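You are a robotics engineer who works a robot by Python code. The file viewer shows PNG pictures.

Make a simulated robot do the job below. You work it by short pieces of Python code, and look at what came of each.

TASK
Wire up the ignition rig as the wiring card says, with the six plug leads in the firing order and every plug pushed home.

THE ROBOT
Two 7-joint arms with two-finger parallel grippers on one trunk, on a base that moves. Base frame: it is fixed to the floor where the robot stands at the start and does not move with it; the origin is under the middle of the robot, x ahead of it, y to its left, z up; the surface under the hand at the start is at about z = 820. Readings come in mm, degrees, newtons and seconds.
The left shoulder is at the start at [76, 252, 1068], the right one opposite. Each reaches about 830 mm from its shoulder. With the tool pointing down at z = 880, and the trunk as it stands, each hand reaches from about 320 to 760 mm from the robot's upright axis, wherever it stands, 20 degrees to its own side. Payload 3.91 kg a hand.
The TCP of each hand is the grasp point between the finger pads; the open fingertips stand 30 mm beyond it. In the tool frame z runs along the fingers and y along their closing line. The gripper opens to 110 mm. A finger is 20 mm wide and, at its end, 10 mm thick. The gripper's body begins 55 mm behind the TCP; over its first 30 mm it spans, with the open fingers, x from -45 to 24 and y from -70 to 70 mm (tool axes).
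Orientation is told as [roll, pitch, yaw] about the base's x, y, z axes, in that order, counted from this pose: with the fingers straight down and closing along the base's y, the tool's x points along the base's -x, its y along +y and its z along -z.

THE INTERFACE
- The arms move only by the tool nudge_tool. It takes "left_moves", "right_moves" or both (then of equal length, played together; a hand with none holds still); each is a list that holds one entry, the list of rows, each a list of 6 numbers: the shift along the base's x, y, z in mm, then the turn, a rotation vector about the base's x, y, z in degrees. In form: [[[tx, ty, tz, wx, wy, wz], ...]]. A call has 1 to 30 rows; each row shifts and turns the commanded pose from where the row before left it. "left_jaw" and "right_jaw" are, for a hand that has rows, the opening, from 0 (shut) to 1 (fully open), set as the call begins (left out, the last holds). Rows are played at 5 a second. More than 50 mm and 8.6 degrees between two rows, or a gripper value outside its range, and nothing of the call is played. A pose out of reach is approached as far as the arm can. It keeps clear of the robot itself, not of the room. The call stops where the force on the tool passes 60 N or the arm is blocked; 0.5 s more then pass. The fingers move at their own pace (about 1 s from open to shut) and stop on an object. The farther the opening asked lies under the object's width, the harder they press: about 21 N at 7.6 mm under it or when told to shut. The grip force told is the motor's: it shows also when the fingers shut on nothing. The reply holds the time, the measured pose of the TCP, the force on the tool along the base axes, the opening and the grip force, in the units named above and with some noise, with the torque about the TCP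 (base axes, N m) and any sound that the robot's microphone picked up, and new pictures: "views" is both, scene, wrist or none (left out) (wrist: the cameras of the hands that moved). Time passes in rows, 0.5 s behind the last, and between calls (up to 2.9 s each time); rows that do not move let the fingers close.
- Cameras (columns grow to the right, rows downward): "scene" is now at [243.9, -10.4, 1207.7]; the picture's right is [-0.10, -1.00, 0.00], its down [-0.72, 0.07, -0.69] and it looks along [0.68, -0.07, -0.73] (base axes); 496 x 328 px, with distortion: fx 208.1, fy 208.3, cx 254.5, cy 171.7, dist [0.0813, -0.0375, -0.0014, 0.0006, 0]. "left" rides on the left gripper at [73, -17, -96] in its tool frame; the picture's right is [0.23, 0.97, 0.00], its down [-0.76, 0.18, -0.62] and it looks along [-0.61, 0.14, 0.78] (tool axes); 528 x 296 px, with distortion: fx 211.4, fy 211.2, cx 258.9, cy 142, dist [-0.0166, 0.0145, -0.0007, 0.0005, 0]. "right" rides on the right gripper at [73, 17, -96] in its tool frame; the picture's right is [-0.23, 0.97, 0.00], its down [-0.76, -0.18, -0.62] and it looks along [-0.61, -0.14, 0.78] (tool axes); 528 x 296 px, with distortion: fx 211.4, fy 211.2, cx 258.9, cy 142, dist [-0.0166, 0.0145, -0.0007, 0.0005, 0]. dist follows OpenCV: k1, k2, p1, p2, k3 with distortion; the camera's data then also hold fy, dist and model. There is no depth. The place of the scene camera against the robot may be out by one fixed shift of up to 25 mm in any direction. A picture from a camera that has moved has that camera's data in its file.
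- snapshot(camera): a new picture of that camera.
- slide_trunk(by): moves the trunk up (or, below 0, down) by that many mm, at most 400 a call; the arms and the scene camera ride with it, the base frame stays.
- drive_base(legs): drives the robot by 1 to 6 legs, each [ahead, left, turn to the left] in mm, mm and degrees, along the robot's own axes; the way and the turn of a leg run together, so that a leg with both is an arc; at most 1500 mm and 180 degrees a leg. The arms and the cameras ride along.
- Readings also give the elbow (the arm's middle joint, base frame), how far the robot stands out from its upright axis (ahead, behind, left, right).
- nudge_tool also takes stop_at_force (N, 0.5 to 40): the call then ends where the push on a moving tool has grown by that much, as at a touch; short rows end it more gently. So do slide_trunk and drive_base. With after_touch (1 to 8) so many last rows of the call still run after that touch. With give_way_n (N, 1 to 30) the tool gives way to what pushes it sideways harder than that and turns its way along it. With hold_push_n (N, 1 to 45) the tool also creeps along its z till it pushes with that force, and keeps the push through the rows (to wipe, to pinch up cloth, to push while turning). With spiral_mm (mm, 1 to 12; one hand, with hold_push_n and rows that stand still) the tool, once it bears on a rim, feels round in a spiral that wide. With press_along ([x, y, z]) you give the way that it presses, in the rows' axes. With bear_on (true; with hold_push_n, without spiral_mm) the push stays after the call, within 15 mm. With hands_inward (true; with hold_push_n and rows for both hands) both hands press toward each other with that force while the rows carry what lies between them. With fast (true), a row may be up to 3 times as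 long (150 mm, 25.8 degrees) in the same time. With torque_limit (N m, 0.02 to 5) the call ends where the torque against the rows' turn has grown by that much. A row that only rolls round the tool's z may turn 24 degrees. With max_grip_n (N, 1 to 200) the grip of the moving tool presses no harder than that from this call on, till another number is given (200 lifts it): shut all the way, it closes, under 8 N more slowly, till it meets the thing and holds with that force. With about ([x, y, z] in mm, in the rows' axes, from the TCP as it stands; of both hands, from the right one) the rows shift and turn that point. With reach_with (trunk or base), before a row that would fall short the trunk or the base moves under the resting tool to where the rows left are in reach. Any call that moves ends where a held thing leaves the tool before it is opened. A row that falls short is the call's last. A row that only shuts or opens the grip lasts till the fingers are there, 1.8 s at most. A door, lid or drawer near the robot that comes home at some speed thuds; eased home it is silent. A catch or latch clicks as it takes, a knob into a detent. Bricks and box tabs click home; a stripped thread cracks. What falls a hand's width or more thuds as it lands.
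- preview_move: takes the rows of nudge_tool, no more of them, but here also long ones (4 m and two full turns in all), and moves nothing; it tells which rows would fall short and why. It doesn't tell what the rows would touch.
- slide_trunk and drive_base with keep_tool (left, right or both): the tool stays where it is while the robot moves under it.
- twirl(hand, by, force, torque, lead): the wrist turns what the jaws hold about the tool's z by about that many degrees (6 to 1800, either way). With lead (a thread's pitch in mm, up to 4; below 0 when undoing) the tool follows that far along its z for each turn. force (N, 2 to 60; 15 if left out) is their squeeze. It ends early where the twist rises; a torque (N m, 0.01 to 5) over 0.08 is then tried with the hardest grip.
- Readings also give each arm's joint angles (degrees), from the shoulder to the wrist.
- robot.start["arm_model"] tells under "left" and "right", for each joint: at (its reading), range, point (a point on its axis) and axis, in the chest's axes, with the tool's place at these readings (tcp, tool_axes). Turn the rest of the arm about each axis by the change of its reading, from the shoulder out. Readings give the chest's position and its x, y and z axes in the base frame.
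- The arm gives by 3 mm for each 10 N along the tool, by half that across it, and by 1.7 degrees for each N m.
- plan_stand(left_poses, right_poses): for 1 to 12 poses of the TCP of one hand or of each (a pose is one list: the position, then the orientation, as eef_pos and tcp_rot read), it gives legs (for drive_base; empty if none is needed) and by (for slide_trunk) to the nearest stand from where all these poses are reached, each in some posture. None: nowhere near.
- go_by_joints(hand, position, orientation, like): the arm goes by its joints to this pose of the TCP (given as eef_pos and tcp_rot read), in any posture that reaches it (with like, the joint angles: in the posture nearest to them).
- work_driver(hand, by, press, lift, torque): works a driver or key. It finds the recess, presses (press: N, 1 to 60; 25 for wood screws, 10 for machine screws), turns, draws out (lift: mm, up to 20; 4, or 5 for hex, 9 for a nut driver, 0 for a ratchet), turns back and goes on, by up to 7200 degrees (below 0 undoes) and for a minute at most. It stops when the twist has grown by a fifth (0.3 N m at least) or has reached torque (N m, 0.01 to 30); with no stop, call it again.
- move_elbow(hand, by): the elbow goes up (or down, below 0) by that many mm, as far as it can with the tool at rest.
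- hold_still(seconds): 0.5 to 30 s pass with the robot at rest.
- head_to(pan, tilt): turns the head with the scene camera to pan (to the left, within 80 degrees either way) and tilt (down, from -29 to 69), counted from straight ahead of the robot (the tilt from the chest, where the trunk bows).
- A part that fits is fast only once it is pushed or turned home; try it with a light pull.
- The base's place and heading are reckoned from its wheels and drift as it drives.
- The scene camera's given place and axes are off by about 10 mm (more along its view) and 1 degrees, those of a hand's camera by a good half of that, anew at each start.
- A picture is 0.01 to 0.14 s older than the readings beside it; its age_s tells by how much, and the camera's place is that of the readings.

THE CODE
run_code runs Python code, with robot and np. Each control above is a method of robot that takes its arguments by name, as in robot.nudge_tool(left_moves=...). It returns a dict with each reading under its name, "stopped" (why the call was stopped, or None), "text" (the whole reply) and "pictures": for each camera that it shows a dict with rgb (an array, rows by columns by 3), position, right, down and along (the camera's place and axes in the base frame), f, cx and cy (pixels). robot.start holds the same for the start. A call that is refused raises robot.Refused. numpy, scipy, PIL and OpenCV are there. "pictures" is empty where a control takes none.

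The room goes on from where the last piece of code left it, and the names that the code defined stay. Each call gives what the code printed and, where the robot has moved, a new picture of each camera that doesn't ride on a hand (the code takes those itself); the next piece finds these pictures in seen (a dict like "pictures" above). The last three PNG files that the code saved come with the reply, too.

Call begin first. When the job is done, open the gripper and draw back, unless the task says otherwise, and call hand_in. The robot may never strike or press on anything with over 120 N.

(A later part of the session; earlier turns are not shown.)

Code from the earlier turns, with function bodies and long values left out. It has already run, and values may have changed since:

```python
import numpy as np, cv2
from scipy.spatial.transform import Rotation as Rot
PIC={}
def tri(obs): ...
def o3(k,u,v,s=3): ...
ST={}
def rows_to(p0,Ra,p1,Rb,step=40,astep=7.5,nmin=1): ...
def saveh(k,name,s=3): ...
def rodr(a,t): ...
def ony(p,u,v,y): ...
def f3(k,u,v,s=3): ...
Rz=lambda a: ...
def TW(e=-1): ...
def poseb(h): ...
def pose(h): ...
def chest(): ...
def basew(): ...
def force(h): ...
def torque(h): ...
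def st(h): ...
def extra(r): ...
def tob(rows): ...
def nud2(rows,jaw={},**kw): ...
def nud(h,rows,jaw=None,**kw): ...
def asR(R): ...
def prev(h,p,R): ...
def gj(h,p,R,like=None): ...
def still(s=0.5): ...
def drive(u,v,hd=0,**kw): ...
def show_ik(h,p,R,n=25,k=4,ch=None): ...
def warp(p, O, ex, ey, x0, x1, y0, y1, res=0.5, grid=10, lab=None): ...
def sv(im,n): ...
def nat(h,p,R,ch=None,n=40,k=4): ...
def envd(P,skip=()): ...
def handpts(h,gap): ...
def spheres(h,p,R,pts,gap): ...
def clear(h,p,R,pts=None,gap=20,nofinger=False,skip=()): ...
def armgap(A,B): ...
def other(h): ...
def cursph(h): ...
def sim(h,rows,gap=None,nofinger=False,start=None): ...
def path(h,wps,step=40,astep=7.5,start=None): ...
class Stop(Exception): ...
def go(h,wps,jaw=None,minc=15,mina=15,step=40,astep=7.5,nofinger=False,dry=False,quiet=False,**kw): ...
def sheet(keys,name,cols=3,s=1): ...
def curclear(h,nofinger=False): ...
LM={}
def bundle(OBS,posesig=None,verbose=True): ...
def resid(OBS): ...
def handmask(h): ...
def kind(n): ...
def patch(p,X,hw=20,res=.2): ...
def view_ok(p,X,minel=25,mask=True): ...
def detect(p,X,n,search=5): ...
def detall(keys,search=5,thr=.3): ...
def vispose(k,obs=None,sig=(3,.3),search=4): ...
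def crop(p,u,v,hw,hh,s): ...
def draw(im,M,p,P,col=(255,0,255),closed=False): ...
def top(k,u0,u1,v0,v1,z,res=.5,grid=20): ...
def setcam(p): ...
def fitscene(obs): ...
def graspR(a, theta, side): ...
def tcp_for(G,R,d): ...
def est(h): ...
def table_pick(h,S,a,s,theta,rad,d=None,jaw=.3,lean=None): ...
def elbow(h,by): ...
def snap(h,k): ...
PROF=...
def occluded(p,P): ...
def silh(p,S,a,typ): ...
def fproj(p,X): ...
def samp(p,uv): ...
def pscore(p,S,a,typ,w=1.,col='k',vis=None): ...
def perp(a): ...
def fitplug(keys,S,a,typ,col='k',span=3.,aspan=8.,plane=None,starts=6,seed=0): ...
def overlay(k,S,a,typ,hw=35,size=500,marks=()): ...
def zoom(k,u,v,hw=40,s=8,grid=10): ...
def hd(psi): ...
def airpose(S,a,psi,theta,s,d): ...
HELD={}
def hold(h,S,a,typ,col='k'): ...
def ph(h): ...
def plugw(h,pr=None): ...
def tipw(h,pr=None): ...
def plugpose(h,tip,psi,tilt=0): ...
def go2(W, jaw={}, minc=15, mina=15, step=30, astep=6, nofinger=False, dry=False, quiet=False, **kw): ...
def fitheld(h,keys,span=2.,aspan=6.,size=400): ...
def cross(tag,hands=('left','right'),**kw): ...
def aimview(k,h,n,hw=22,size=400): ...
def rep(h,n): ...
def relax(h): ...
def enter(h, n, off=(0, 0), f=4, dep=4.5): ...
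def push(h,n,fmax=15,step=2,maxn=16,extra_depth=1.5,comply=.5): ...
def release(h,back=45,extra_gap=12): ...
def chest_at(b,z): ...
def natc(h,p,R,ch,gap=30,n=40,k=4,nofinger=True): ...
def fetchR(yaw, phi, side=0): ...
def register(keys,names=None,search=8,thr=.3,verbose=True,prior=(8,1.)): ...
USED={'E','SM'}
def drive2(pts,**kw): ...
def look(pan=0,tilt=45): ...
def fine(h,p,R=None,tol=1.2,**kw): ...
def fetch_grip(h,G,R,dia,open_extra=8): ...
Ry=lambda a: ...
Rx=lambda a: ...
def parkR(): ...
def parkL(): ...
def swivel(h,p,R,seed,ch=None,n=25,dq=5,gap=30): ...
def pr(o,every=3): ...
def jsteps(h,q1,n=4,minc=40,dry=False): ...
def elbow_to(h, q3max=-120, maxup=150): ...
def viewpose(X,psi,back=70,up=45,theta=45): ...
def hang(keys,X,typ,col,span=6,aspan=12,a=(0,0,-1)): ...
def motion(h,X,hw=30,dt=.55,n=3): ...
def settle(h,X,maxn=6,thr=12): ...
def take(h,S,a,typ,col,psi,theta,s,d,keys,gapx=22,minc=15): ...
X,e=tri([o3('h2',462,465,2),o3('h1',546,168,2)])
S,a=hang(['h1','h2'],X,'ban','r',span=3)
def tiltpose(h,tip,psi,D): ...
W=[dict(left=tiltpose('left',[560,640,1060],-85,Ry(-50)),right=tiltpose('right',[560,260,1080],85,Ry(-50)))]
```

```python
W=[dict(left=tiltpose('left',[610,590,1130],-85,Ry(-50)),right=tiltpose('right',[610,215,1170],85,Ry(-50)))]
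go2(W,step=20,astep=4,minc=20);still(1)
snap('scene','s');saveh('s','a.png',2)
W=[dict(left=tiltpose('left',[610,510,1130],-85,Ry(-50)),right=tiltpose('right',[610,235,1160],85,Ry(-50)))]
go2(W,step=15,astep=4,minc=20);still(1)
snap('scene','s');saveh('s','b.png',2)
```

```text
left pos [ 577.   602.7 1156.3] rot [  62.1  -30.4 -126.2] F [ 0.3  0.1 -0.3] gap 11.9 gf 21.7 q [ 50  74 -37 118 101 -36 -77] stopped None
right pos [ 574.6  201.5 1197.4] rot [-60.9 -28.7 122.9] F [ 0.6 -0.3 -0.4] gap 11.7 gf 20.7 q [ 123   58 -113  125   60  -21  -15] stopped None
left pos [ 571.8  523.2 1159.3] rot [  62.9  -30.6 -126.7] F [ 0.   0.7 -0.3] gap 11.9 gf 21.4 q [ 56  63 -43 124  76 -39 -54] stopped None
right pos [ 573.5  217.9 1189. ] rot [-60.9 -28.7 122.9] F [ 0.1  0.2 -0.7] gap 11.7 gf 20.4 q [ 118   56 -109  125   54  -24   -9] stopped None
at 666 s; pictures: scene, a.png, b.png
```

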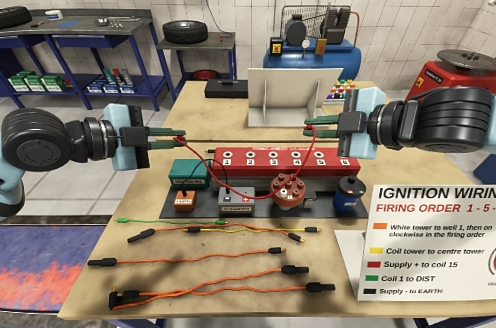

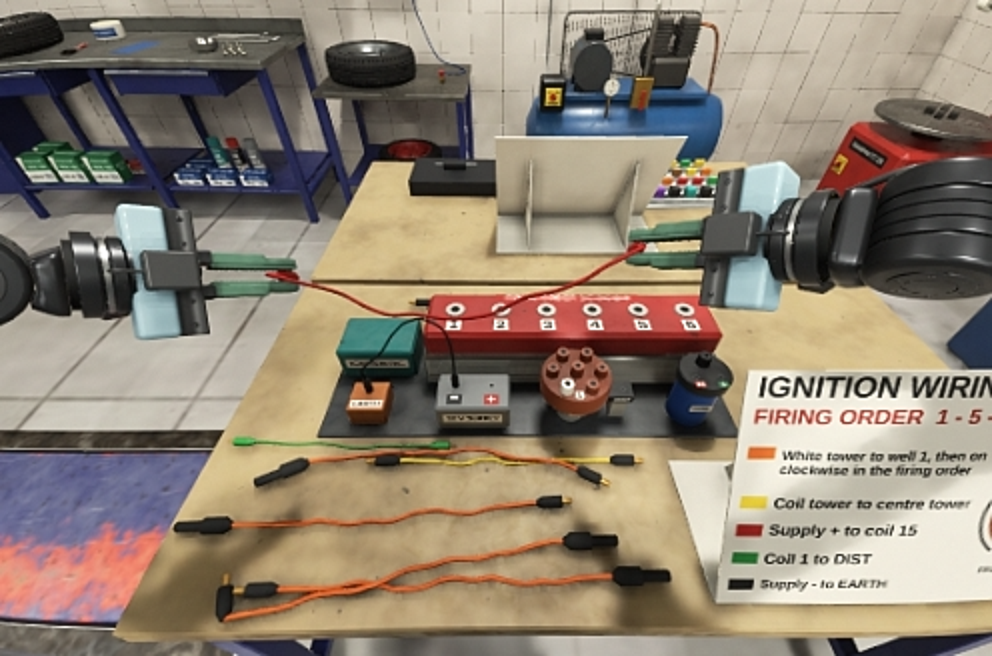

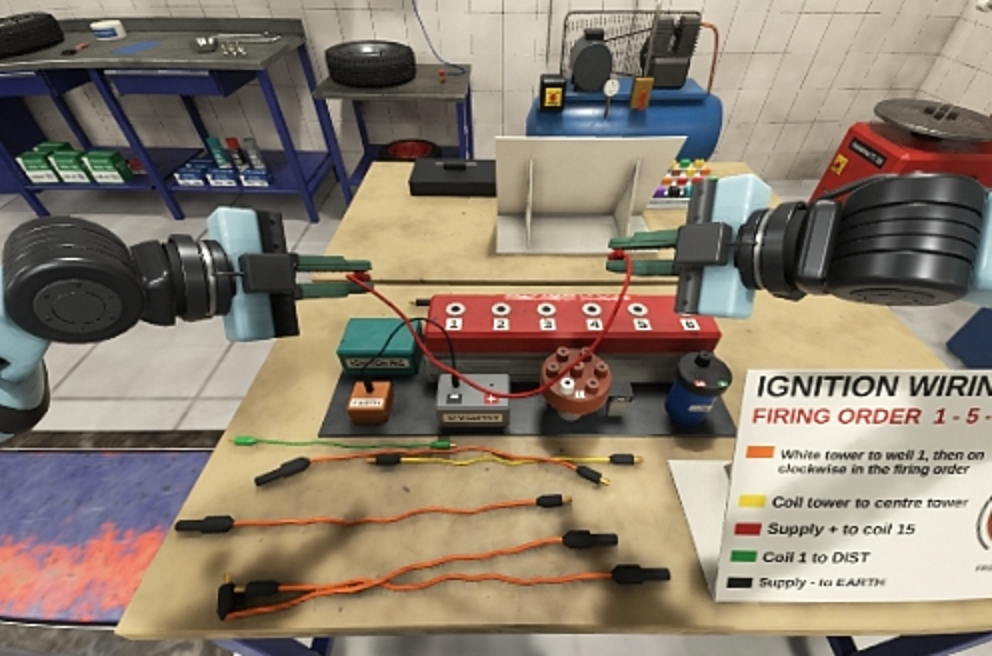

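```python
elbow_to('right',-125)
W=[dict(left=tiltpose('left',[560,420,1020],-80,Ry(-30)),right=tiltpose('right',[630,150,1130],85,Ry(-30))),dict(left=tiltpose('left',[530,350,940],-70,Ry(-10)),right=plugpose('right',LM['C15']+[0,0,70],88))]
go2(W,step=15,astep=4,minc=20,dry=True)
go2(W,step=15,astep=4,minc=20);still(1)
snap('scene','s');saveh('s','a.png',2);snap('left','aL');snap('right','aR');sheet(['aL','aR'],'b.png',2,1.5);print(curclear('right',1))
```

```text
right pos [ 573.7  219.1 1190.8] rot [-60.8 -28.8 122.9] F [-0.4  0.3  0.3] gap 11.7 gf 21.0 q [ 131   51 -126  124   40  -16   10] stopped None
   elbow [ 302.5 -159.9 1362. ] (75.2, 'cam', 'card')
  sim {'left': {'clear': (84.8, 'body', 'blackarch'), 'err': 0.4, 'mg': 18, 'q': [45, 34, -55, 119, 48, -58, -8]}, 'right': {'clear': (31.5, 'body', 'card'), 'err': 0.4, 'mg': 5, 'q': [106, 49, -116, 71, 147, -64, -87]}} arms (248.4, 'finger', 'finger') span 312
left pos [518.  362.1 981.3] rot [ 13.7 -48.1 -80.5] F [ 0.5  0.7 -0.4] gap 11.9 gf 20.6 q [ 46  33 -55 118  48 -58  -8] stopped None
right pos [ 635.4   44.3 1045.8] rot [  0.1 -42.6  87.9] F [-0.1 -0.4  0.4] gap 11.7 gf 20.4 q [ 67  44 -45  71 102 -88 -70] stopped None
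(25.4, 'fore', 'card')
at 676 s; pictures: scene, a.png, b.png
```

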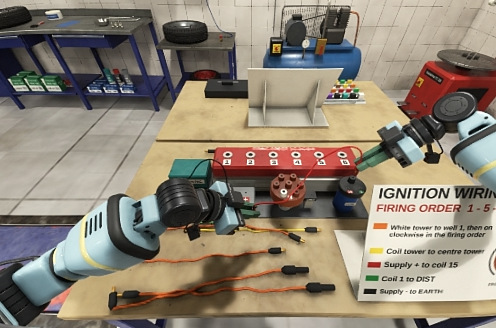

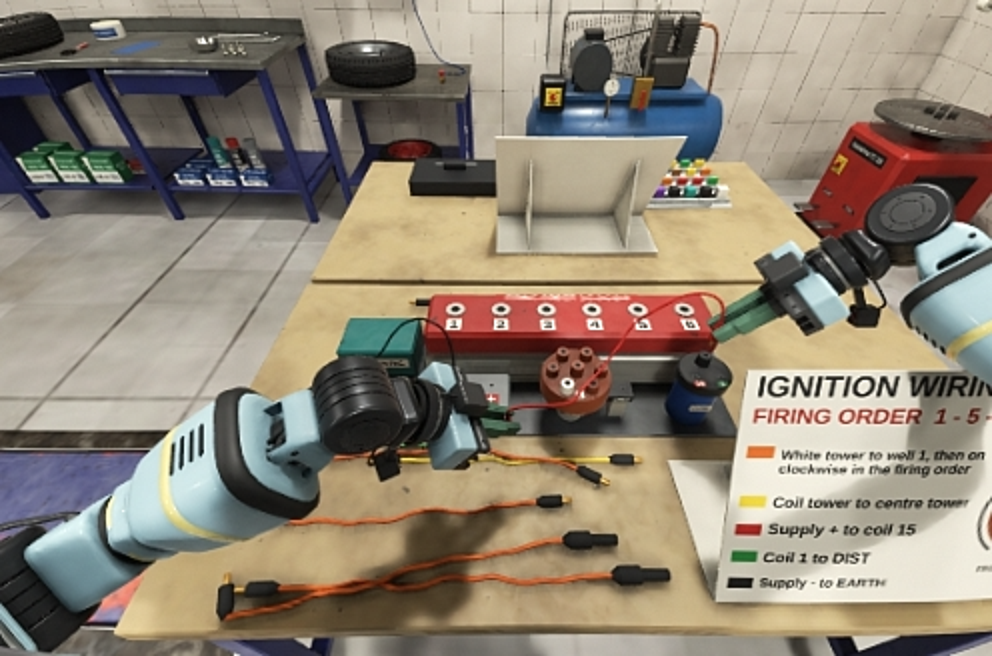

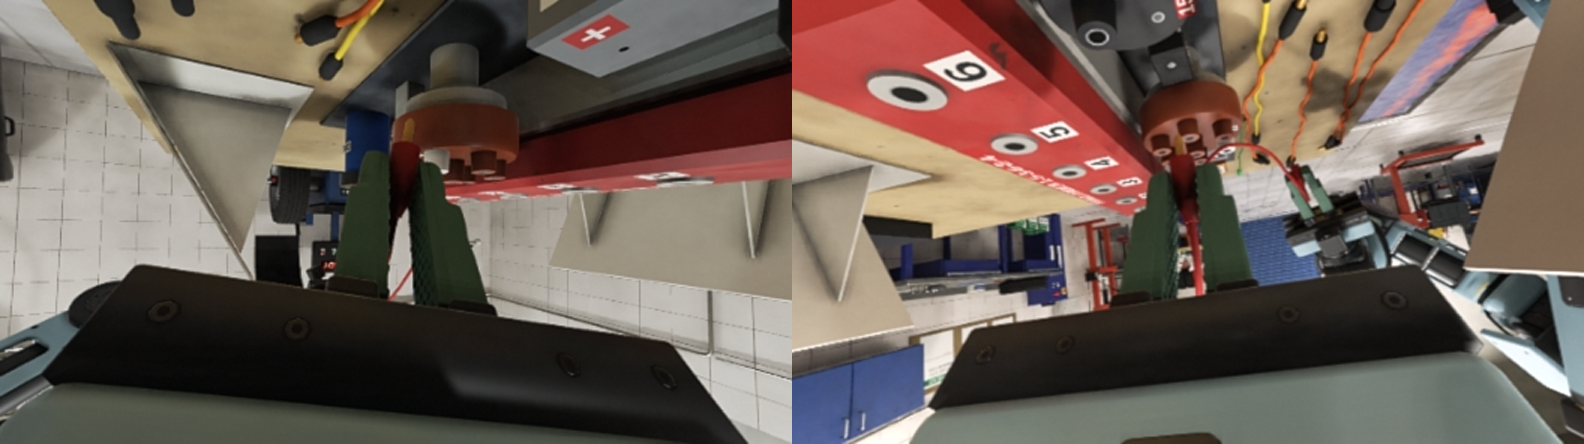

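```python
elbow('right',80)
def safe(W,chunk=5,step=20,astep=4,minc=20,mina=15,nofinger=False,jaw={},cardmin=35,**kw):
    # waypoints for one or both hands, played in short pieces; the right elbow is raised when it nears the card
    cur={h:pose(h) for h in('left','right')};pts=[]
    for w in W:
        tg={h:((cur[h][0] if w.get(h) is None or w[h][0] is None else np.array(w[h][0],float)),(cur[h][1] if w.get(h) is None or w[h][1] is None else asR(w[h][1]))) for h in cur}
        n=max(len(rows_to(*cur[h],*tg[h],step,astep)) for h in cur);m=int(np.ceil(n/chunk))
        for i in range(1,m+1):
            t=i/m;pts.append({h:(cur[h][0]+(tg[h][0]-cur[h][0])*t,Rot.from_rotvec(t*Rot.from_matrix(tg[h][1]@cur[h][1].T).as_rotvec()).as_matrix()@cur[h][1]) for h in w})
        cur=tg
    for w in pts:
        if 'right' in w:
            s=sim('right',path('right',[w['right']],step,astep),nofinger=True)
            if s['clear'][2]=='card' and s['clear'][1] in('fore','upper') and s['clear'][0]<cardmin+15:elbow_to('right',-128,60)
        if len(w)==2:go2([w],jaw=jaw,step=step,astep=astep,minc=minc,mina=mina,nofinger=nofinger,quiet=True,**kw)
        else:
            h=list(w)[0];r=go(h,[w[h]],jaw=jaw.get(h),step=step,astep=astep,minc=minc,mina=mina,nofinger=nofinger,quiet=True,**kw)
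            if r['stopped']:st(h);raise Stop('touch')
    for h in {h for w in W for h in w}:st(h);print('     ',curclear(h,True))
still();snap('right','aR');register(['aR'],search=4)
print([(k,n) for k,n,u,v in detall(['aR'],3)])
```

```text
right pos [ 635.5   43.8 1045.4] rot [  0.1 -42.6  87.8] F [-0.9 -0.1 -0.1] gap 11.7 gf 20.9 q [ 90  51 -86  71 127 -72 -78] stopped None
   elbow [ 332.1 -154.  1216. ] (44.9, 'body', 'card')
register [-0.08, -0.24, -1.09] n 6 rms mm 0.45 base [102.6 341.   -1. ]
[('aR', 'C15'), ('aR', 'CT'), ('aR', 'D'), ('aR', 'T2'), ('aR', 'W5'), ('aR', 'W6')]
at 678 s; pictures: scene
```

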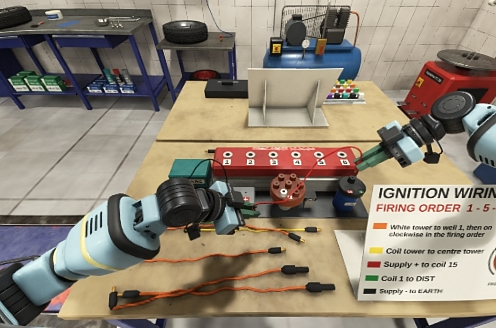

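```python
def hover(h,n,psi,z=5,**kw):
    safe([{h:plugpose(h,LM[n]+[0,0,z],psi)}],nofinger=True,**kw);fine(h,*plugpose(h,LM[n]+[0,0,z],psi));still()
def aim(h,n,cams=None,hw=None,size=450):
    hw=hw or (22 if kind(n)=='J' else 32 if kind(n)!='W' else 50);ims=[]
    for c in cams or (h,other(h),'scene'):
        k='a'+c[0].upper();snap(c,k);ims.append(aimview(k,h,n,hw,size))
    sv(np.hstack(ims),'a.png');print('   own pic: tip-',n,tipw(h,PIC['a'+h[0].upper()]['hands'][h])-LM[n],'F',force(h))
hover('right','C15',88)
aim('right','C15');snap('scene','s');saveh('s','b.png',2)
```

```text
right pos [ 634.3   41.4 1043.9] rot [  0.2 -42.6  87.8] F [ 0.8 -0.6 -0.4] gap 11.7 gf 20.6 q [ 106   49 -115   71  146  -64  -87] stopped None
   elbow [ 339.8 -150.2 1268.6] (43.4, 'body', 'card')
right pos [634.6  44.9 981.4] rot [  0.1 -42.6  87.9] F [ 0.7 -1.4  0. ] gap 11.7 gf 21.6 q [  95   48 -108   67  142  -62  -90] stopped None
      (16.3, 'fore', 'card')
   own pic: tip- C15 [-0.1  0.2  5.8] F [ 0.2  0.1 -0.1]
at 682 s; pictures: scene, a.png, b.png
```

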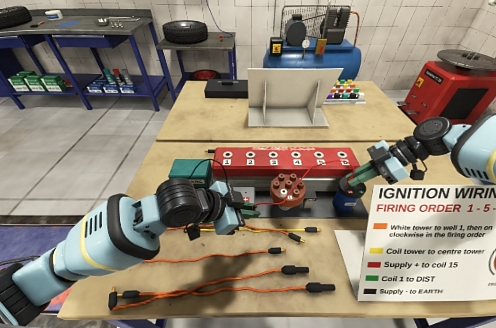

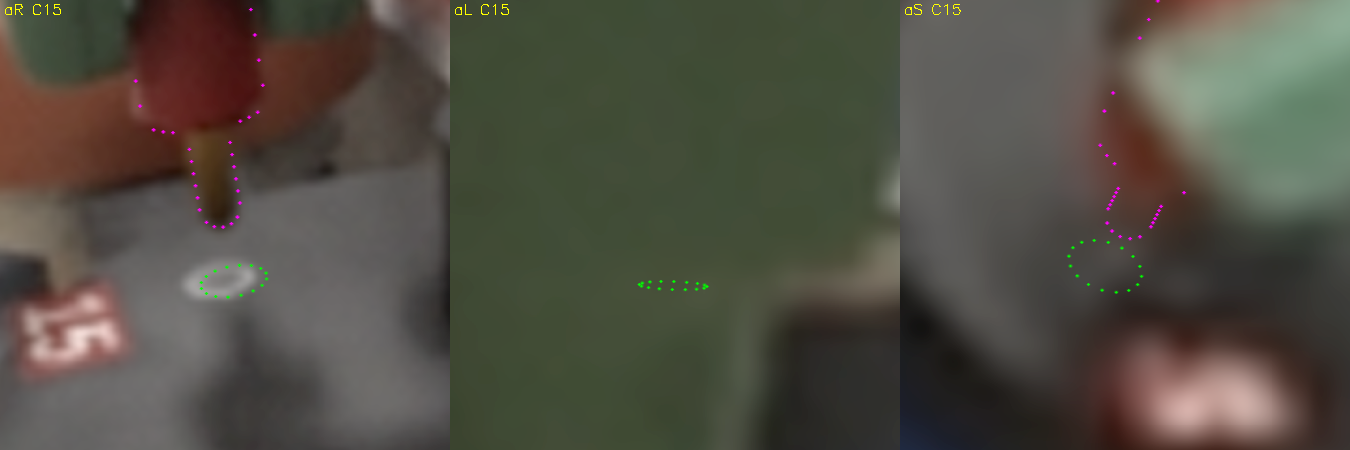

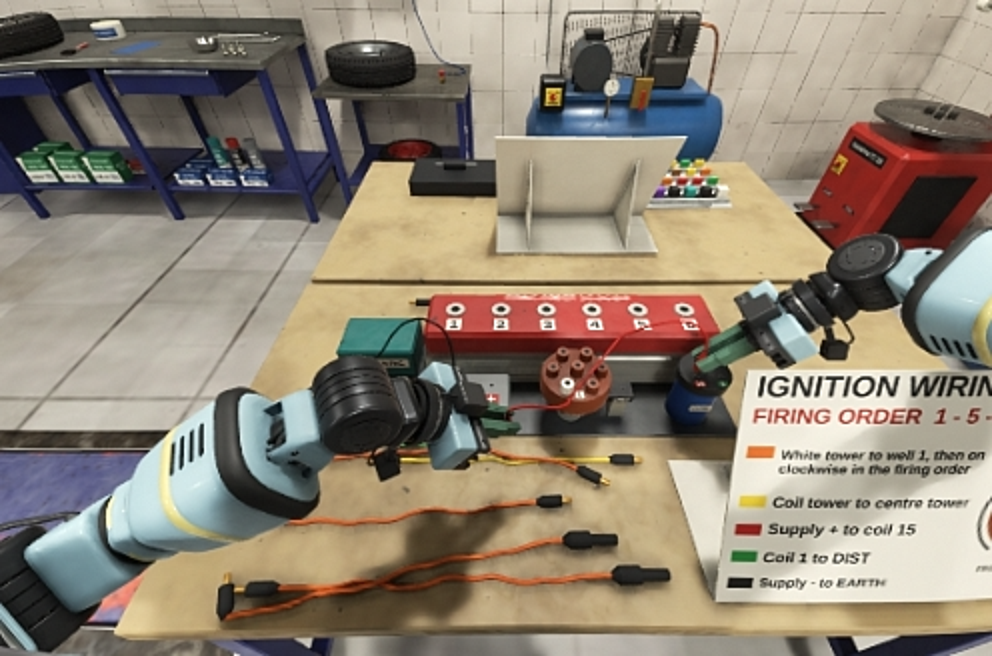

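```python
go('right',[plugpose('right',LM['C15']+[0,0,20],88)],nofinger=True,minc=10)
go('right',[plugpose('right',LM['C15']+[0,0,20],102)],nofinger=True,minc=10,step=10,astep=3);print(curclear('right',1))
o=swivel('right',*plugpose('right',LM['C15']+[0,0,-13],102),ST['right_joint angles']);pr(o[-10:],1)
snap('left','aL');snap('scene','s');saveh('aL','a.png',3);saveh('s','b.png',2)
```

```text
right pos [634.6  41.5 995.2] rot [ -0.6 -42.3  88.2] F [0.7 0.7 0. ] gap 11.7 gf 21.0 q [  96   49 -107   69  141  -62  -89] stopped None
right pos [640.3  43.2 996.6] rot [ -0.1 -42.8 101.9] F [-0.2 -0.1  0.1] gap 11.7 gf 21.1 q [  94   41 -104   54  141  -78 -102] stopped None
(35.2, 'fore', 'card')
    33 [81, 40, -83, 51, 125, -82, -99] [ 366. -106. 1171.] (-6.6, 'fore', 'card')
    34 [84, 40, -88, 51, 129, -81, -101] [ 368. -107. 1180.] (-2.6, 'fore', 'card')
    31 [86, 40, -94, 51, 133, -79, -102] [ 370. -107. 1188.] (1.5, 'fore', 'card')
    27 [88, 40, -99, 51, 137, -78, -103] [ 372. -106. 1196.] (5.5, 'fore', 'card')
    23 [91, 39, -104, 51, 141, -77, -105] [ 375. -105. 1204.] (9.5, 'fore', 'card')
    18 [93, 39, -110, 51, 146, -76, -106] [ 377. -103. 1211.] (13.4, 'fore', 'card')
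    14 [95, 38, -115, 51, 150, -75, -108] [ 380. -100. 1219.] (17.2, 'fore', 'card')
    10 [97, 37, -120, 51, 154, -74, -110] [ 383.  -97. 1226.] (21.0, 'fore', 'card')
    5 [99, 36, -126, 51, 159, -73, -112] [ 386.  -93. 1233.] (24.7, 'fore', 'card')
    1 [100, 35, -130, 51, 163, -72, -114] [ 389.  -90. 1239.] (27.4, 'fore', 'card')
at 684 s; pictures: scene, a.png, b.png
```

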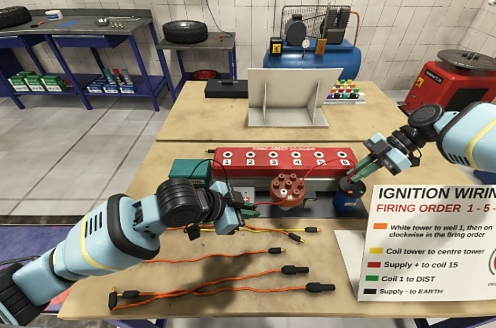

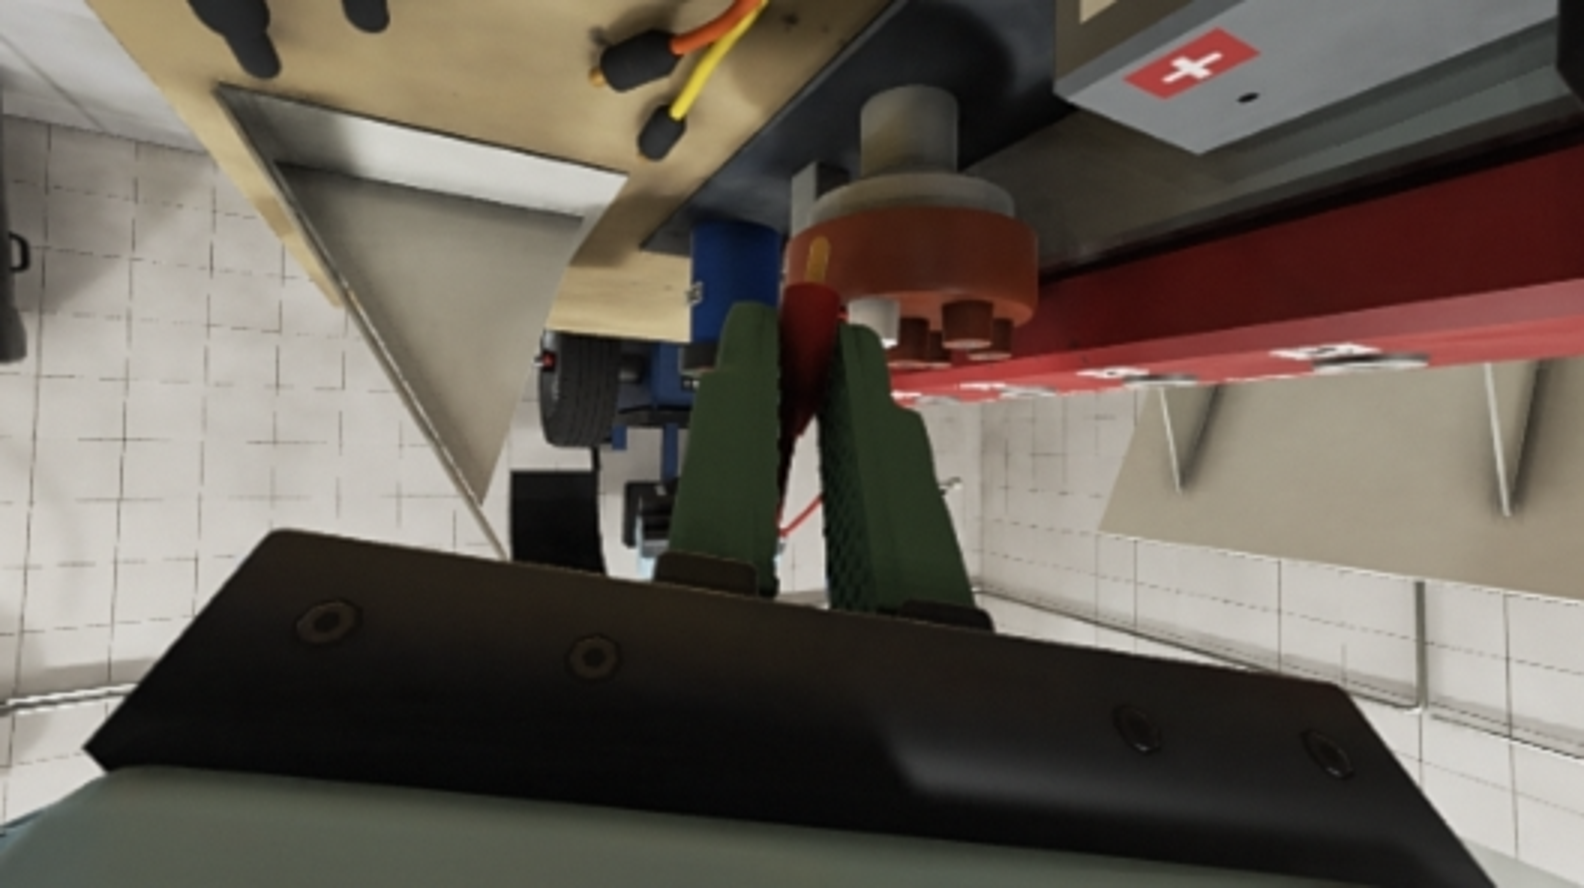

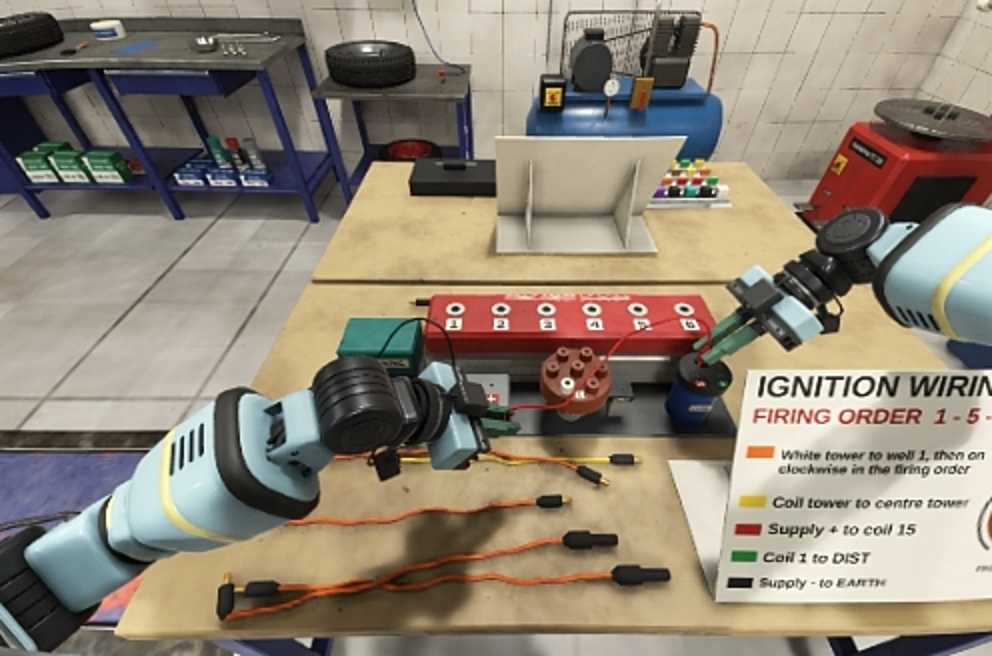

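```python
go('right',[plugpose('right',LM['C15']+[0,0,120],98)],nofinger=True,minc=10)
elbow('left',60)
drive2([(188,330)],keep_tool='both');st('left');st('right');print(curclear('left'),curclear('right'),chest()[0])
elbow_to('right',-125)
o=swivel('right',*plugpose('right',LM['C15']+[0,0,-13],95),ST['right_joint angles']);pr(o[-12:],2)
still();snap('scene','s');snap('right','aR');register(['s','aR'],search=8)
```

```text
right pos [ 638.5   43.5 1094.9] rot [  0.5 -42.3  97.9] F [ 0.  -0.1 -1.1] gap 11.7 gf 20.7 q [ 105   46 -104   63  141  -80  -89] stopped None
left pos [517.  360.8 979.6] rot [ 13.7 -48.1 -80.4] F [-0.1 -0.3 -0.3] gap 11.9 gf 21.3 q [ 62  40 -74 118  48 -47   5] stopped None
   elbow [ 342.   777.9 1092.5] (85.2, 'body', 'blackarch')
base [190.3 327.   -0.8] None
left pos [518.2 361.9 978.8] rot [ 13.7 -48.1 -80.4] F [-0.   0.4  0. ] gap 11.9 gf 20.7 q [ 53  44 -74 134  35 -53  15] stopped None
right pos [ 638.8   42.8 1095.4] rot [  0.5 -42.5  98. ] F [ 0.5 -0.2  0.2] gap 11.7 gf 20.2 q [ 108   61 -105   91  136  -71  -80] stopped None
(83.9, 'body', 'blackarch') (66.2, 'body', 'card') [ 180.  331. 1257.]
right pos [ 638.9   43.2 1095.5] rot [  0.5 -42.5  98. ] F [-0.1  0.2 -0.1] gap 11.7 gf 21.3 q [ 118   58 -119   91  143  -68  -85] stopped None
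   elbow [ 380.9 -194.3 1302.9] (66.3, 'body', 'card')
    39 [80, 59, -89, 87, 125, -63, -84] [ 375. -196. 1192.] (4.1, 'fore', 'card')
    33 [88, 59, -100, 87, 131, -60, -87] [ 381. -195. 1211.] (11.3, 'fore', 'card')
    27 [95, 58, -111, 87, 137, -57, -91] [ 388. -192. 1230.] (17.8, 'fore', 'card')
    20 [102, 56, -121, 87, 144, -54, -95] [ 397. -187. 1249.] (24.6, 'fore', 'card')
    13 [108, 54, -131, 87, 151, -51, -100] [ 406. -180. 1268.] (31.5, 'fore', 'card')
    5 [113, 51, -140, 87, 159, -49, -105] [ 415. -170. 1287.] (38.5, 'fore', 'card')
register [0.07, -0.45, 0.84] n 10 rms mm 0.56 base [189.8 327.8  -0.8]
at 691 s; pictures: scene
```

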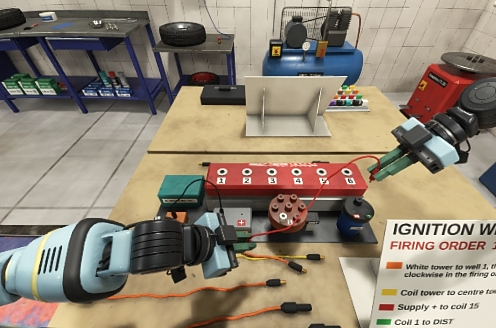

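```python
safe([dict(right=plugpose('right',LM['C15']+[0,0,30],102))],nofinger=True)
hover('right','C15',102)
aim('right','C15',('right','scene'))
```

```text
right pos [ 638.9   45.  1006.5] rot [  0.1 -42.6 101.8] F [-0.7  0.4  0.8] gap 11.7 gf 20.6 q [ 105   56 -116   86  141  -64  -94] stopped None
      (56.8, 'body', 'card')
right pos [ 639.4   44.4 1006.4] rot [ -0.  -42.4 101.8] F [-0.1  0.2  0.2] gap 11.7 gf 21.1 q [ 111   54 -128   86  148  -61  -99] stopped None
   elbow [ 406.3 -177.2 1281.7] (32.7, 'finger', 'ctower')
right pos [639.7  43.3 981.9] rot [ -0.  -42.4 101.8] F [-0.2 -0.3  0.3] gap 11.7 gf 20.8 q [ 103   54 -120   84  144  -61  -98] stopped None
      (45.0, 'fore', 'card')
   own pic: tip- C15 [1.3 0.9 5.4] F [ 0.6  0.5 -0.3]
at 694 s; pictures: scene, a.png
```

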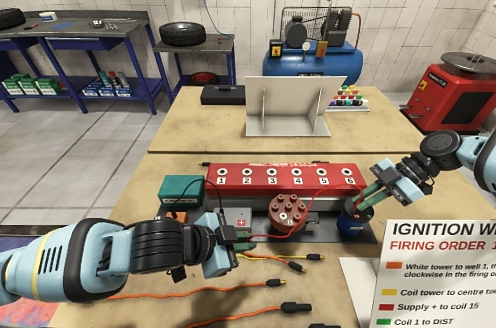

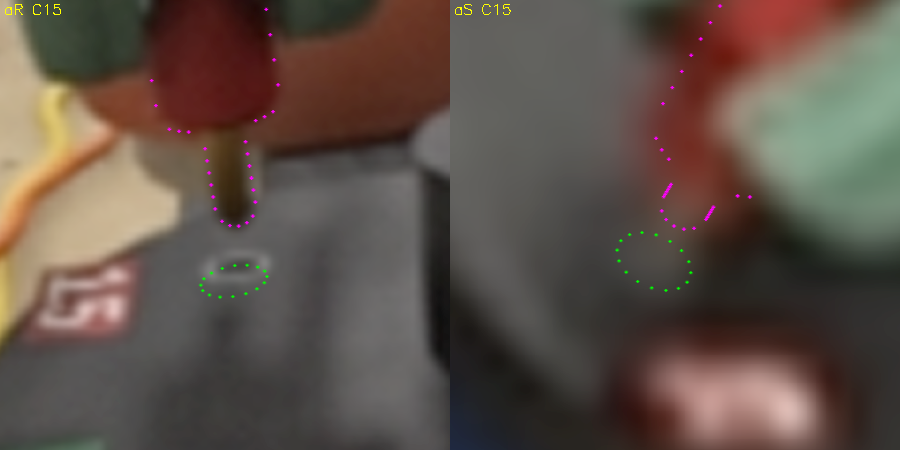

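```python
def plug_in(h,n,off=(0,0),fmax=15,need=2.5,dep=4.5):
    d=enter(h,n,off,dep=dep)
    if d[2]>-need:print('NOT ENTERED');return False
    s=push(h,n,fmax=fmax);print('snap',s,curclear(h,1));return s
plug_in('right','C15',off=(-.4,-.2))
aim('right','C15',('right','scene'),hw=30)
```

```text
tip- C15 [ 0.3 -0.7  2.7] F [ 0.1  0.2 -0.8] gap 11.7
   >> stopped in row 8 (right hand): the force on the tool changed by as much as was asked; the commanded pose now lies on the row's line, as far along as the tool got
   tip- C15 [-1.  -0.  -3.1] F [ 0.7 -0.   0.1] gap 11.7
   tip- C15 [ 0.2  0.3 -4.7] F [-0.1 -0.3  2.3] gap 11.7
   tip- C15 [-0.2 -0.3 -4.7] F [-0.4 -2.1  3.7] gap 11.7
   tip- C15 [-0.1  0.1 -5.9] F [-0.8 -2.   5.9] gap 11.7
   tip- C15 [-0.1 -0.4 -6.7] F [-1.8 -1.7  8.7] gap 11.7
   tip- C15 [-0.6 -0.2 -9.9] F [-1.5 -1.1  8.6] gap 11.7
   >> heard: snap
   tip- C15 [ -0.1  -0.2 -11.5] F [ 0.7 -0.9  7. ] gap 11.7
   tip- C15 [ -0.3   0.1 -11.9] F [-1.3 -1.8 11.3] gap 11.7
   tip- C15 [  0.    0.2 -11.8] F [-3.  -3.1 16.8] gap 11.7
snap True (26.5, 'fore', 'card')
   own pic: tip- C15 [  0.1   0.2 -12. ] F [-3.  -3.1 16.8]
at 706 s; pictures: scene, a.png
```

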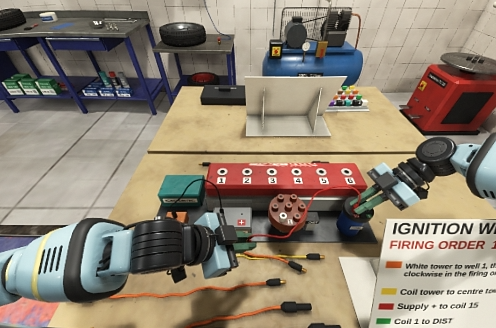

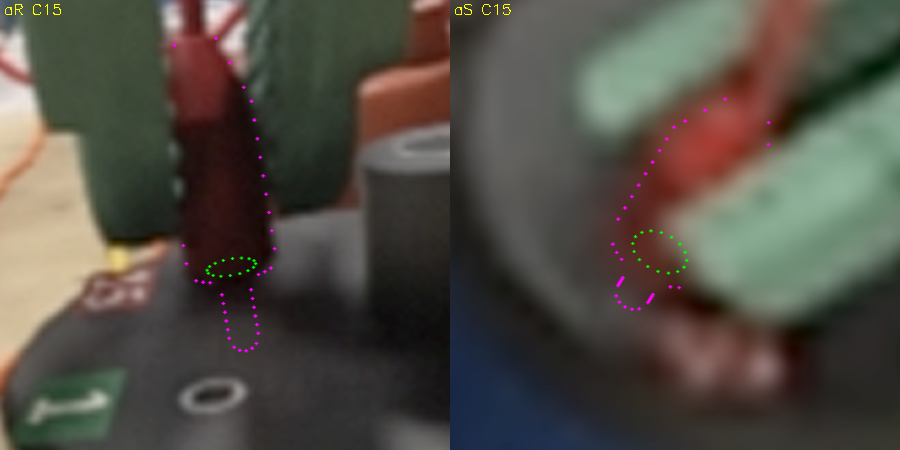

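```python
release('right',back=60,extra_gap=8);USED.add('C15')
safe([dict(right=([660,-20,1120],[0,-35,95]))],nofinger=True)
still();snap('right','aR');snap('scene','s');saveh('aR','a.png',2);saveh('s','b.png',3)
```

```text
relaxed F [1.8 2.  3. ]
right pos [ 646.1    1.6 1007.3] rot [ -0.2 -42.3 102.3] F [-0.6  1.4  0.3] gap 19.9 gf 0.1 q [ 102   58 -113   80  141  -70  -99] stopped None
right pos [ 658.8  -22.1 1120.1] rot [  0.3 -35.   94.4] F [ 0.1  0.5 -0.7] gap 19.9 gf 0.1 q [ 119   61 -114   83  135  -77  -82] stopped None
      (97.6, 'body', 'card')
at 715 s; pictures: scene, a.png, b.png
```

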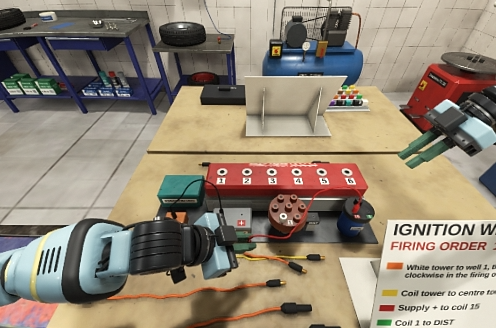

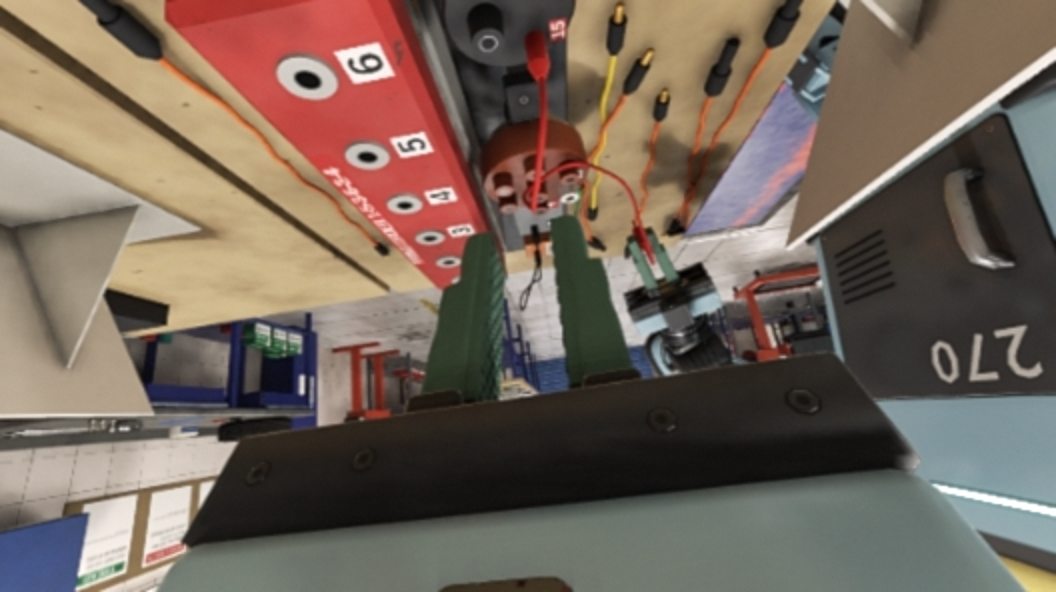

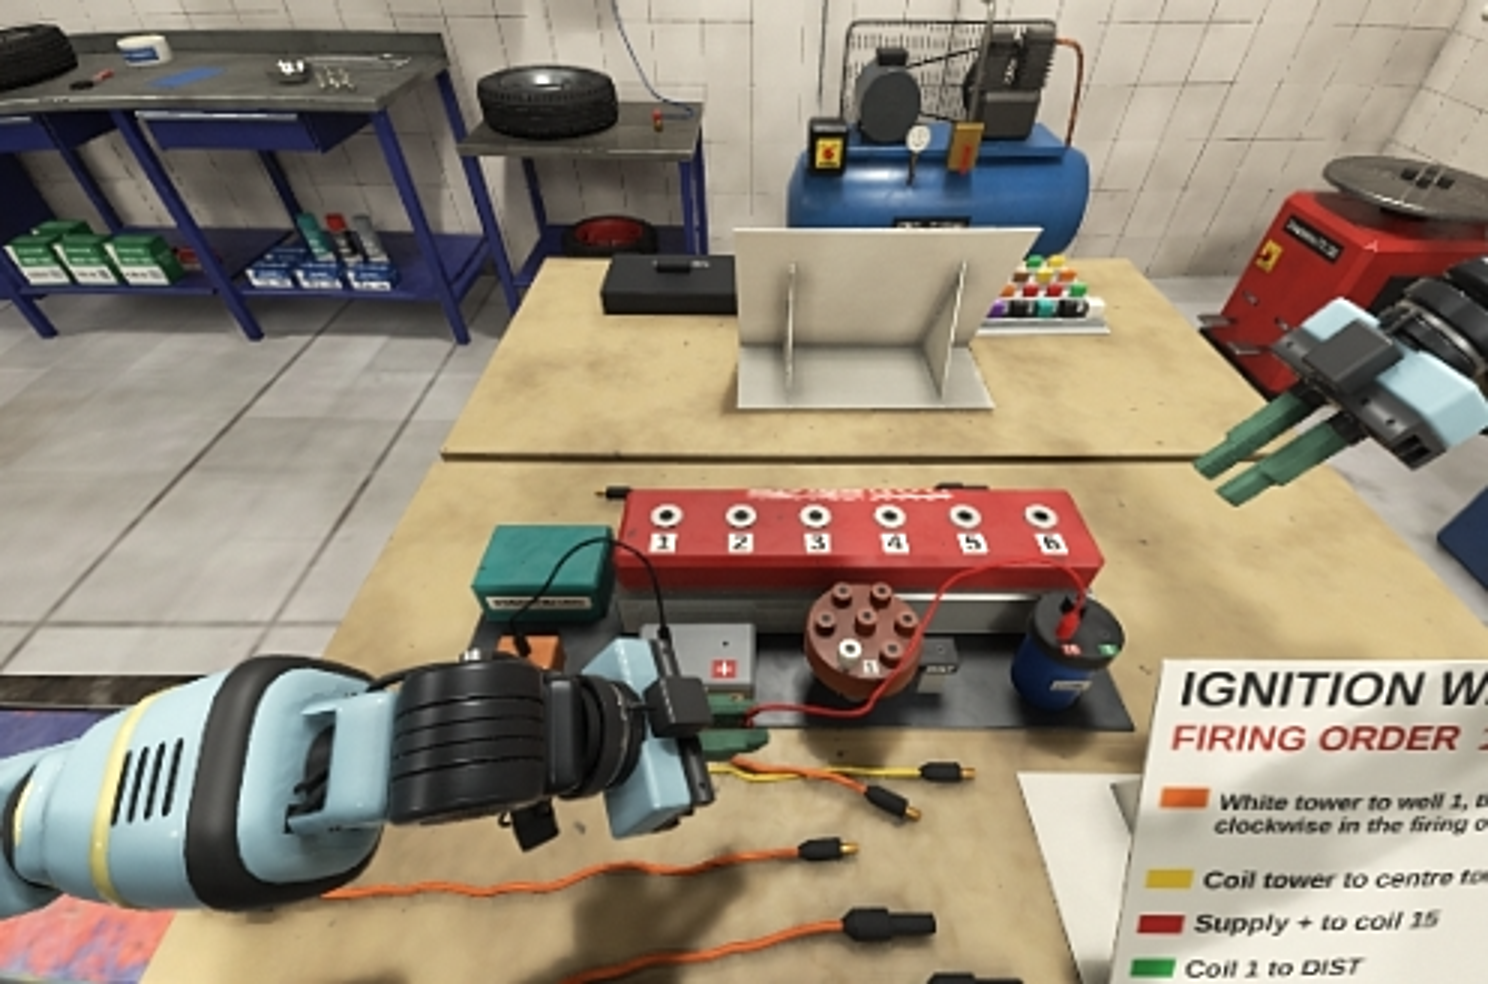

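```python
safe([dict(left=plugpose('left',[490,380,900],-60)),dict(left=plugpose('left',[520,330,865],-45))],nofinger=True)
still();snap('scene','s');saveh('s','b.png',2)
safe([dict(left=plugpose('left',[570,370,885],-20)),dict(left=plugpose('left',LM['SP']+[-20,0,12],-10))],nofinger=True,minc=12)
hover('left','SP',-10,minc=12)
aim('left','SP');snap('scene','s');saveh('s','c.png',2)
```

```text
left pos [512.  339.4 908.3] rot [ -0.1 -45.6 -45. ] F [ 0.   0.2 -0.9] gap 11.9 gf 21.6 q [ 37  32 -71 128  10 -66  38] stopped None
      (83.6, 'cam', 'table')
left pos [620.6 375.5 939.3] rot [  0.4 -45.8 -10.3] F [0.4 0.3 0.4] gap 11.9 gf 20.9 q [ 39  20 -60 117  -1 -86  55] stopped None
      (33.3, 'body', 'blackarch')
left pos [642.9 374.  932.5] rot [ -0.3 -45.9  -9.7] F [0.5 0.7 0.5] gap 11.9 gf 21.3 q [ 40  20 -58 113   1 -82  54] stopped None
      (11.1, 'body', 'blackarch')
   own pic: tip- SP [-0.7 -0.5  5.2] F [ 0.3 -0.2 -0.2]
at 724 s; pictures: scene, b.png, a.png, c.png
```

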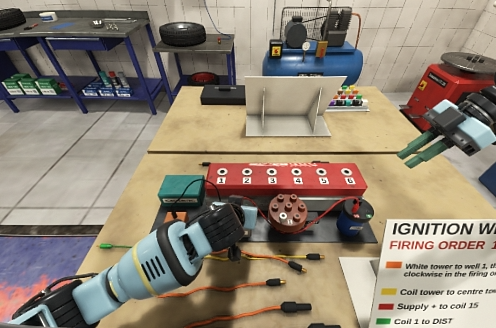

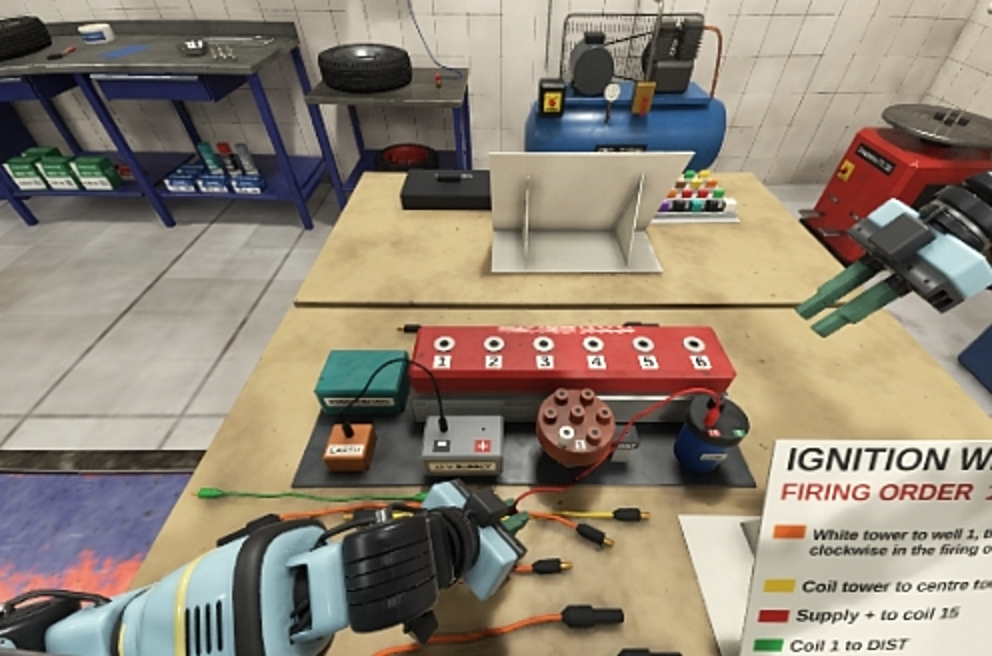

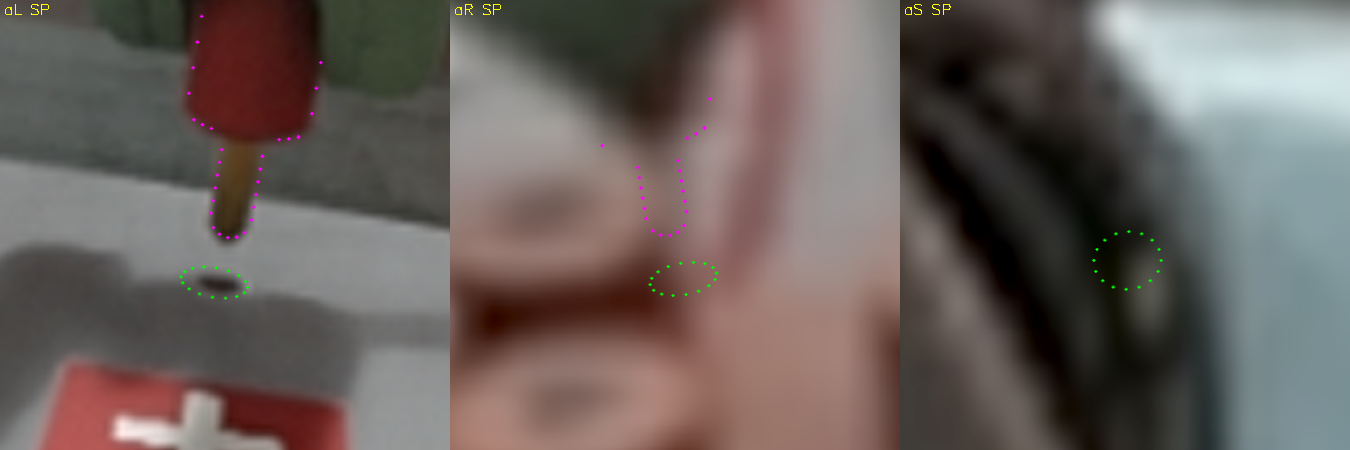

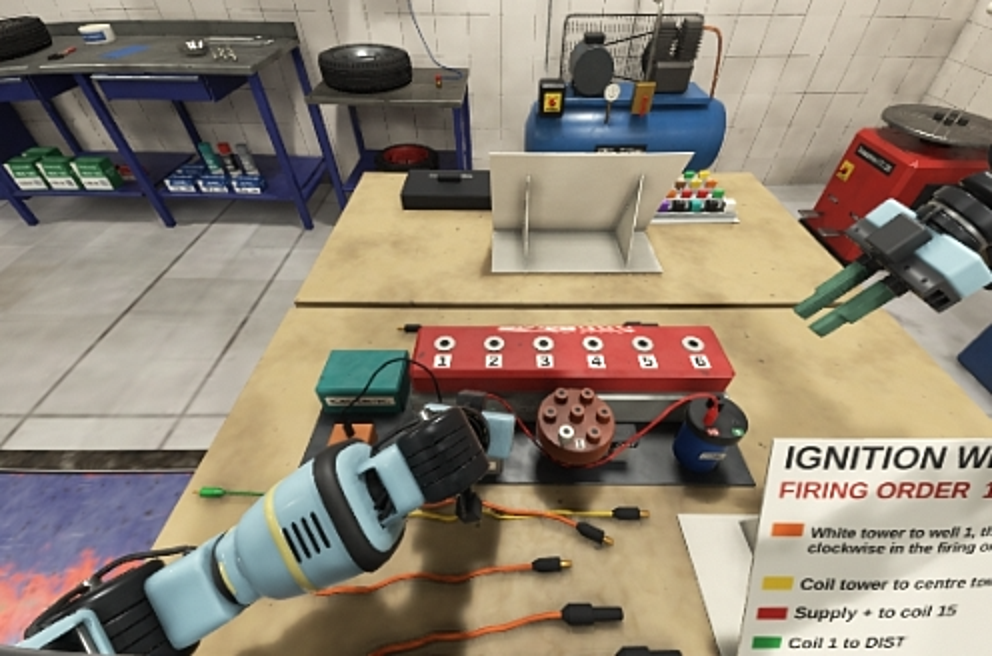

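```python
if plug_in('left','SP',off=(0,-.2)):
    aim('left','SP',('left',),hw=30)
    release('left',back=60,extra_gap=10);USED.add('SP')
    safe([dict(left=([600,470,1100],[0,-40,-30]))],nofinger=True)
    still();snap('scene','s');saveh('s','b.png',3)
```

```text
tip- SP [-0.1  0.4  3.6] F [-0.2  0.3 -0.7] gap 11.9
   >> stopped in row 10 (left hand): the force on the tool changed by as much as was asked; the commanded pose now lies on the row's line, as far along as the tool got
   tip- SP [ 0.2  0.  -4.7] F [-1.8 -0.2 -2.5] gap 11.9
   tip- SP [-0.  -0.2 -4.4] F [0.1 0.  3.2] gap 11.9
   tip- SP [-0.6 -0.3 -6.1] F [-0.4  2.   4.7] gap 11.9
   tip- SP [-0.1  1.  -6.7] F [-0.4  1.9  7.2] gap 11.9
   tip- SP [ 0.5  0.  -7. ] F [-0.8  2.3  9.3] gap 11.9
   >> heard: snap
   tip- SP [  0.   -0.5 -10.4] F [ 0.1 -0.5  8. ] gap 11.9
   tip- SP [ -0.8  -0.2 -11.1] F [-0.5 -0.7  8.4] gap 11.9
   tip- SP [ -0.5   0.1 -11.5] F [-0.8  0.3 10.6] gap 11.9
   tip- SP [ -0.7   0.4 -11.5] F [-3.   1.5 15.8] gap 11.9
snap True (15.0, 'body', 'blackarch')
   own pic: tip- SP [ -1.1   0.1 -11.5] F [-3.   1.5 15.8]
   relaxed F [ 1.5 -0.5  2.2]
left pos [596.5 384.9 955.6] rot [ -0.4 -46.   -9.8] F [-0.3  0.2  0. ] gap 22.0 gf 0.0 q [ 37  22 -59 124  -1 -90  55] stopped None
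left pos [ 600.2  469.2 1100.1] rot [  0.3 -40.  -30.2] F [-1.   0.5 -0.2] gap 22.0 gf 0.0 q [ 51  37 -37 136  46 -97  35] stopped None
      (134.5, 'body', 'blackarch')
at 747 s; pictures: scene, a.png, b.png
```

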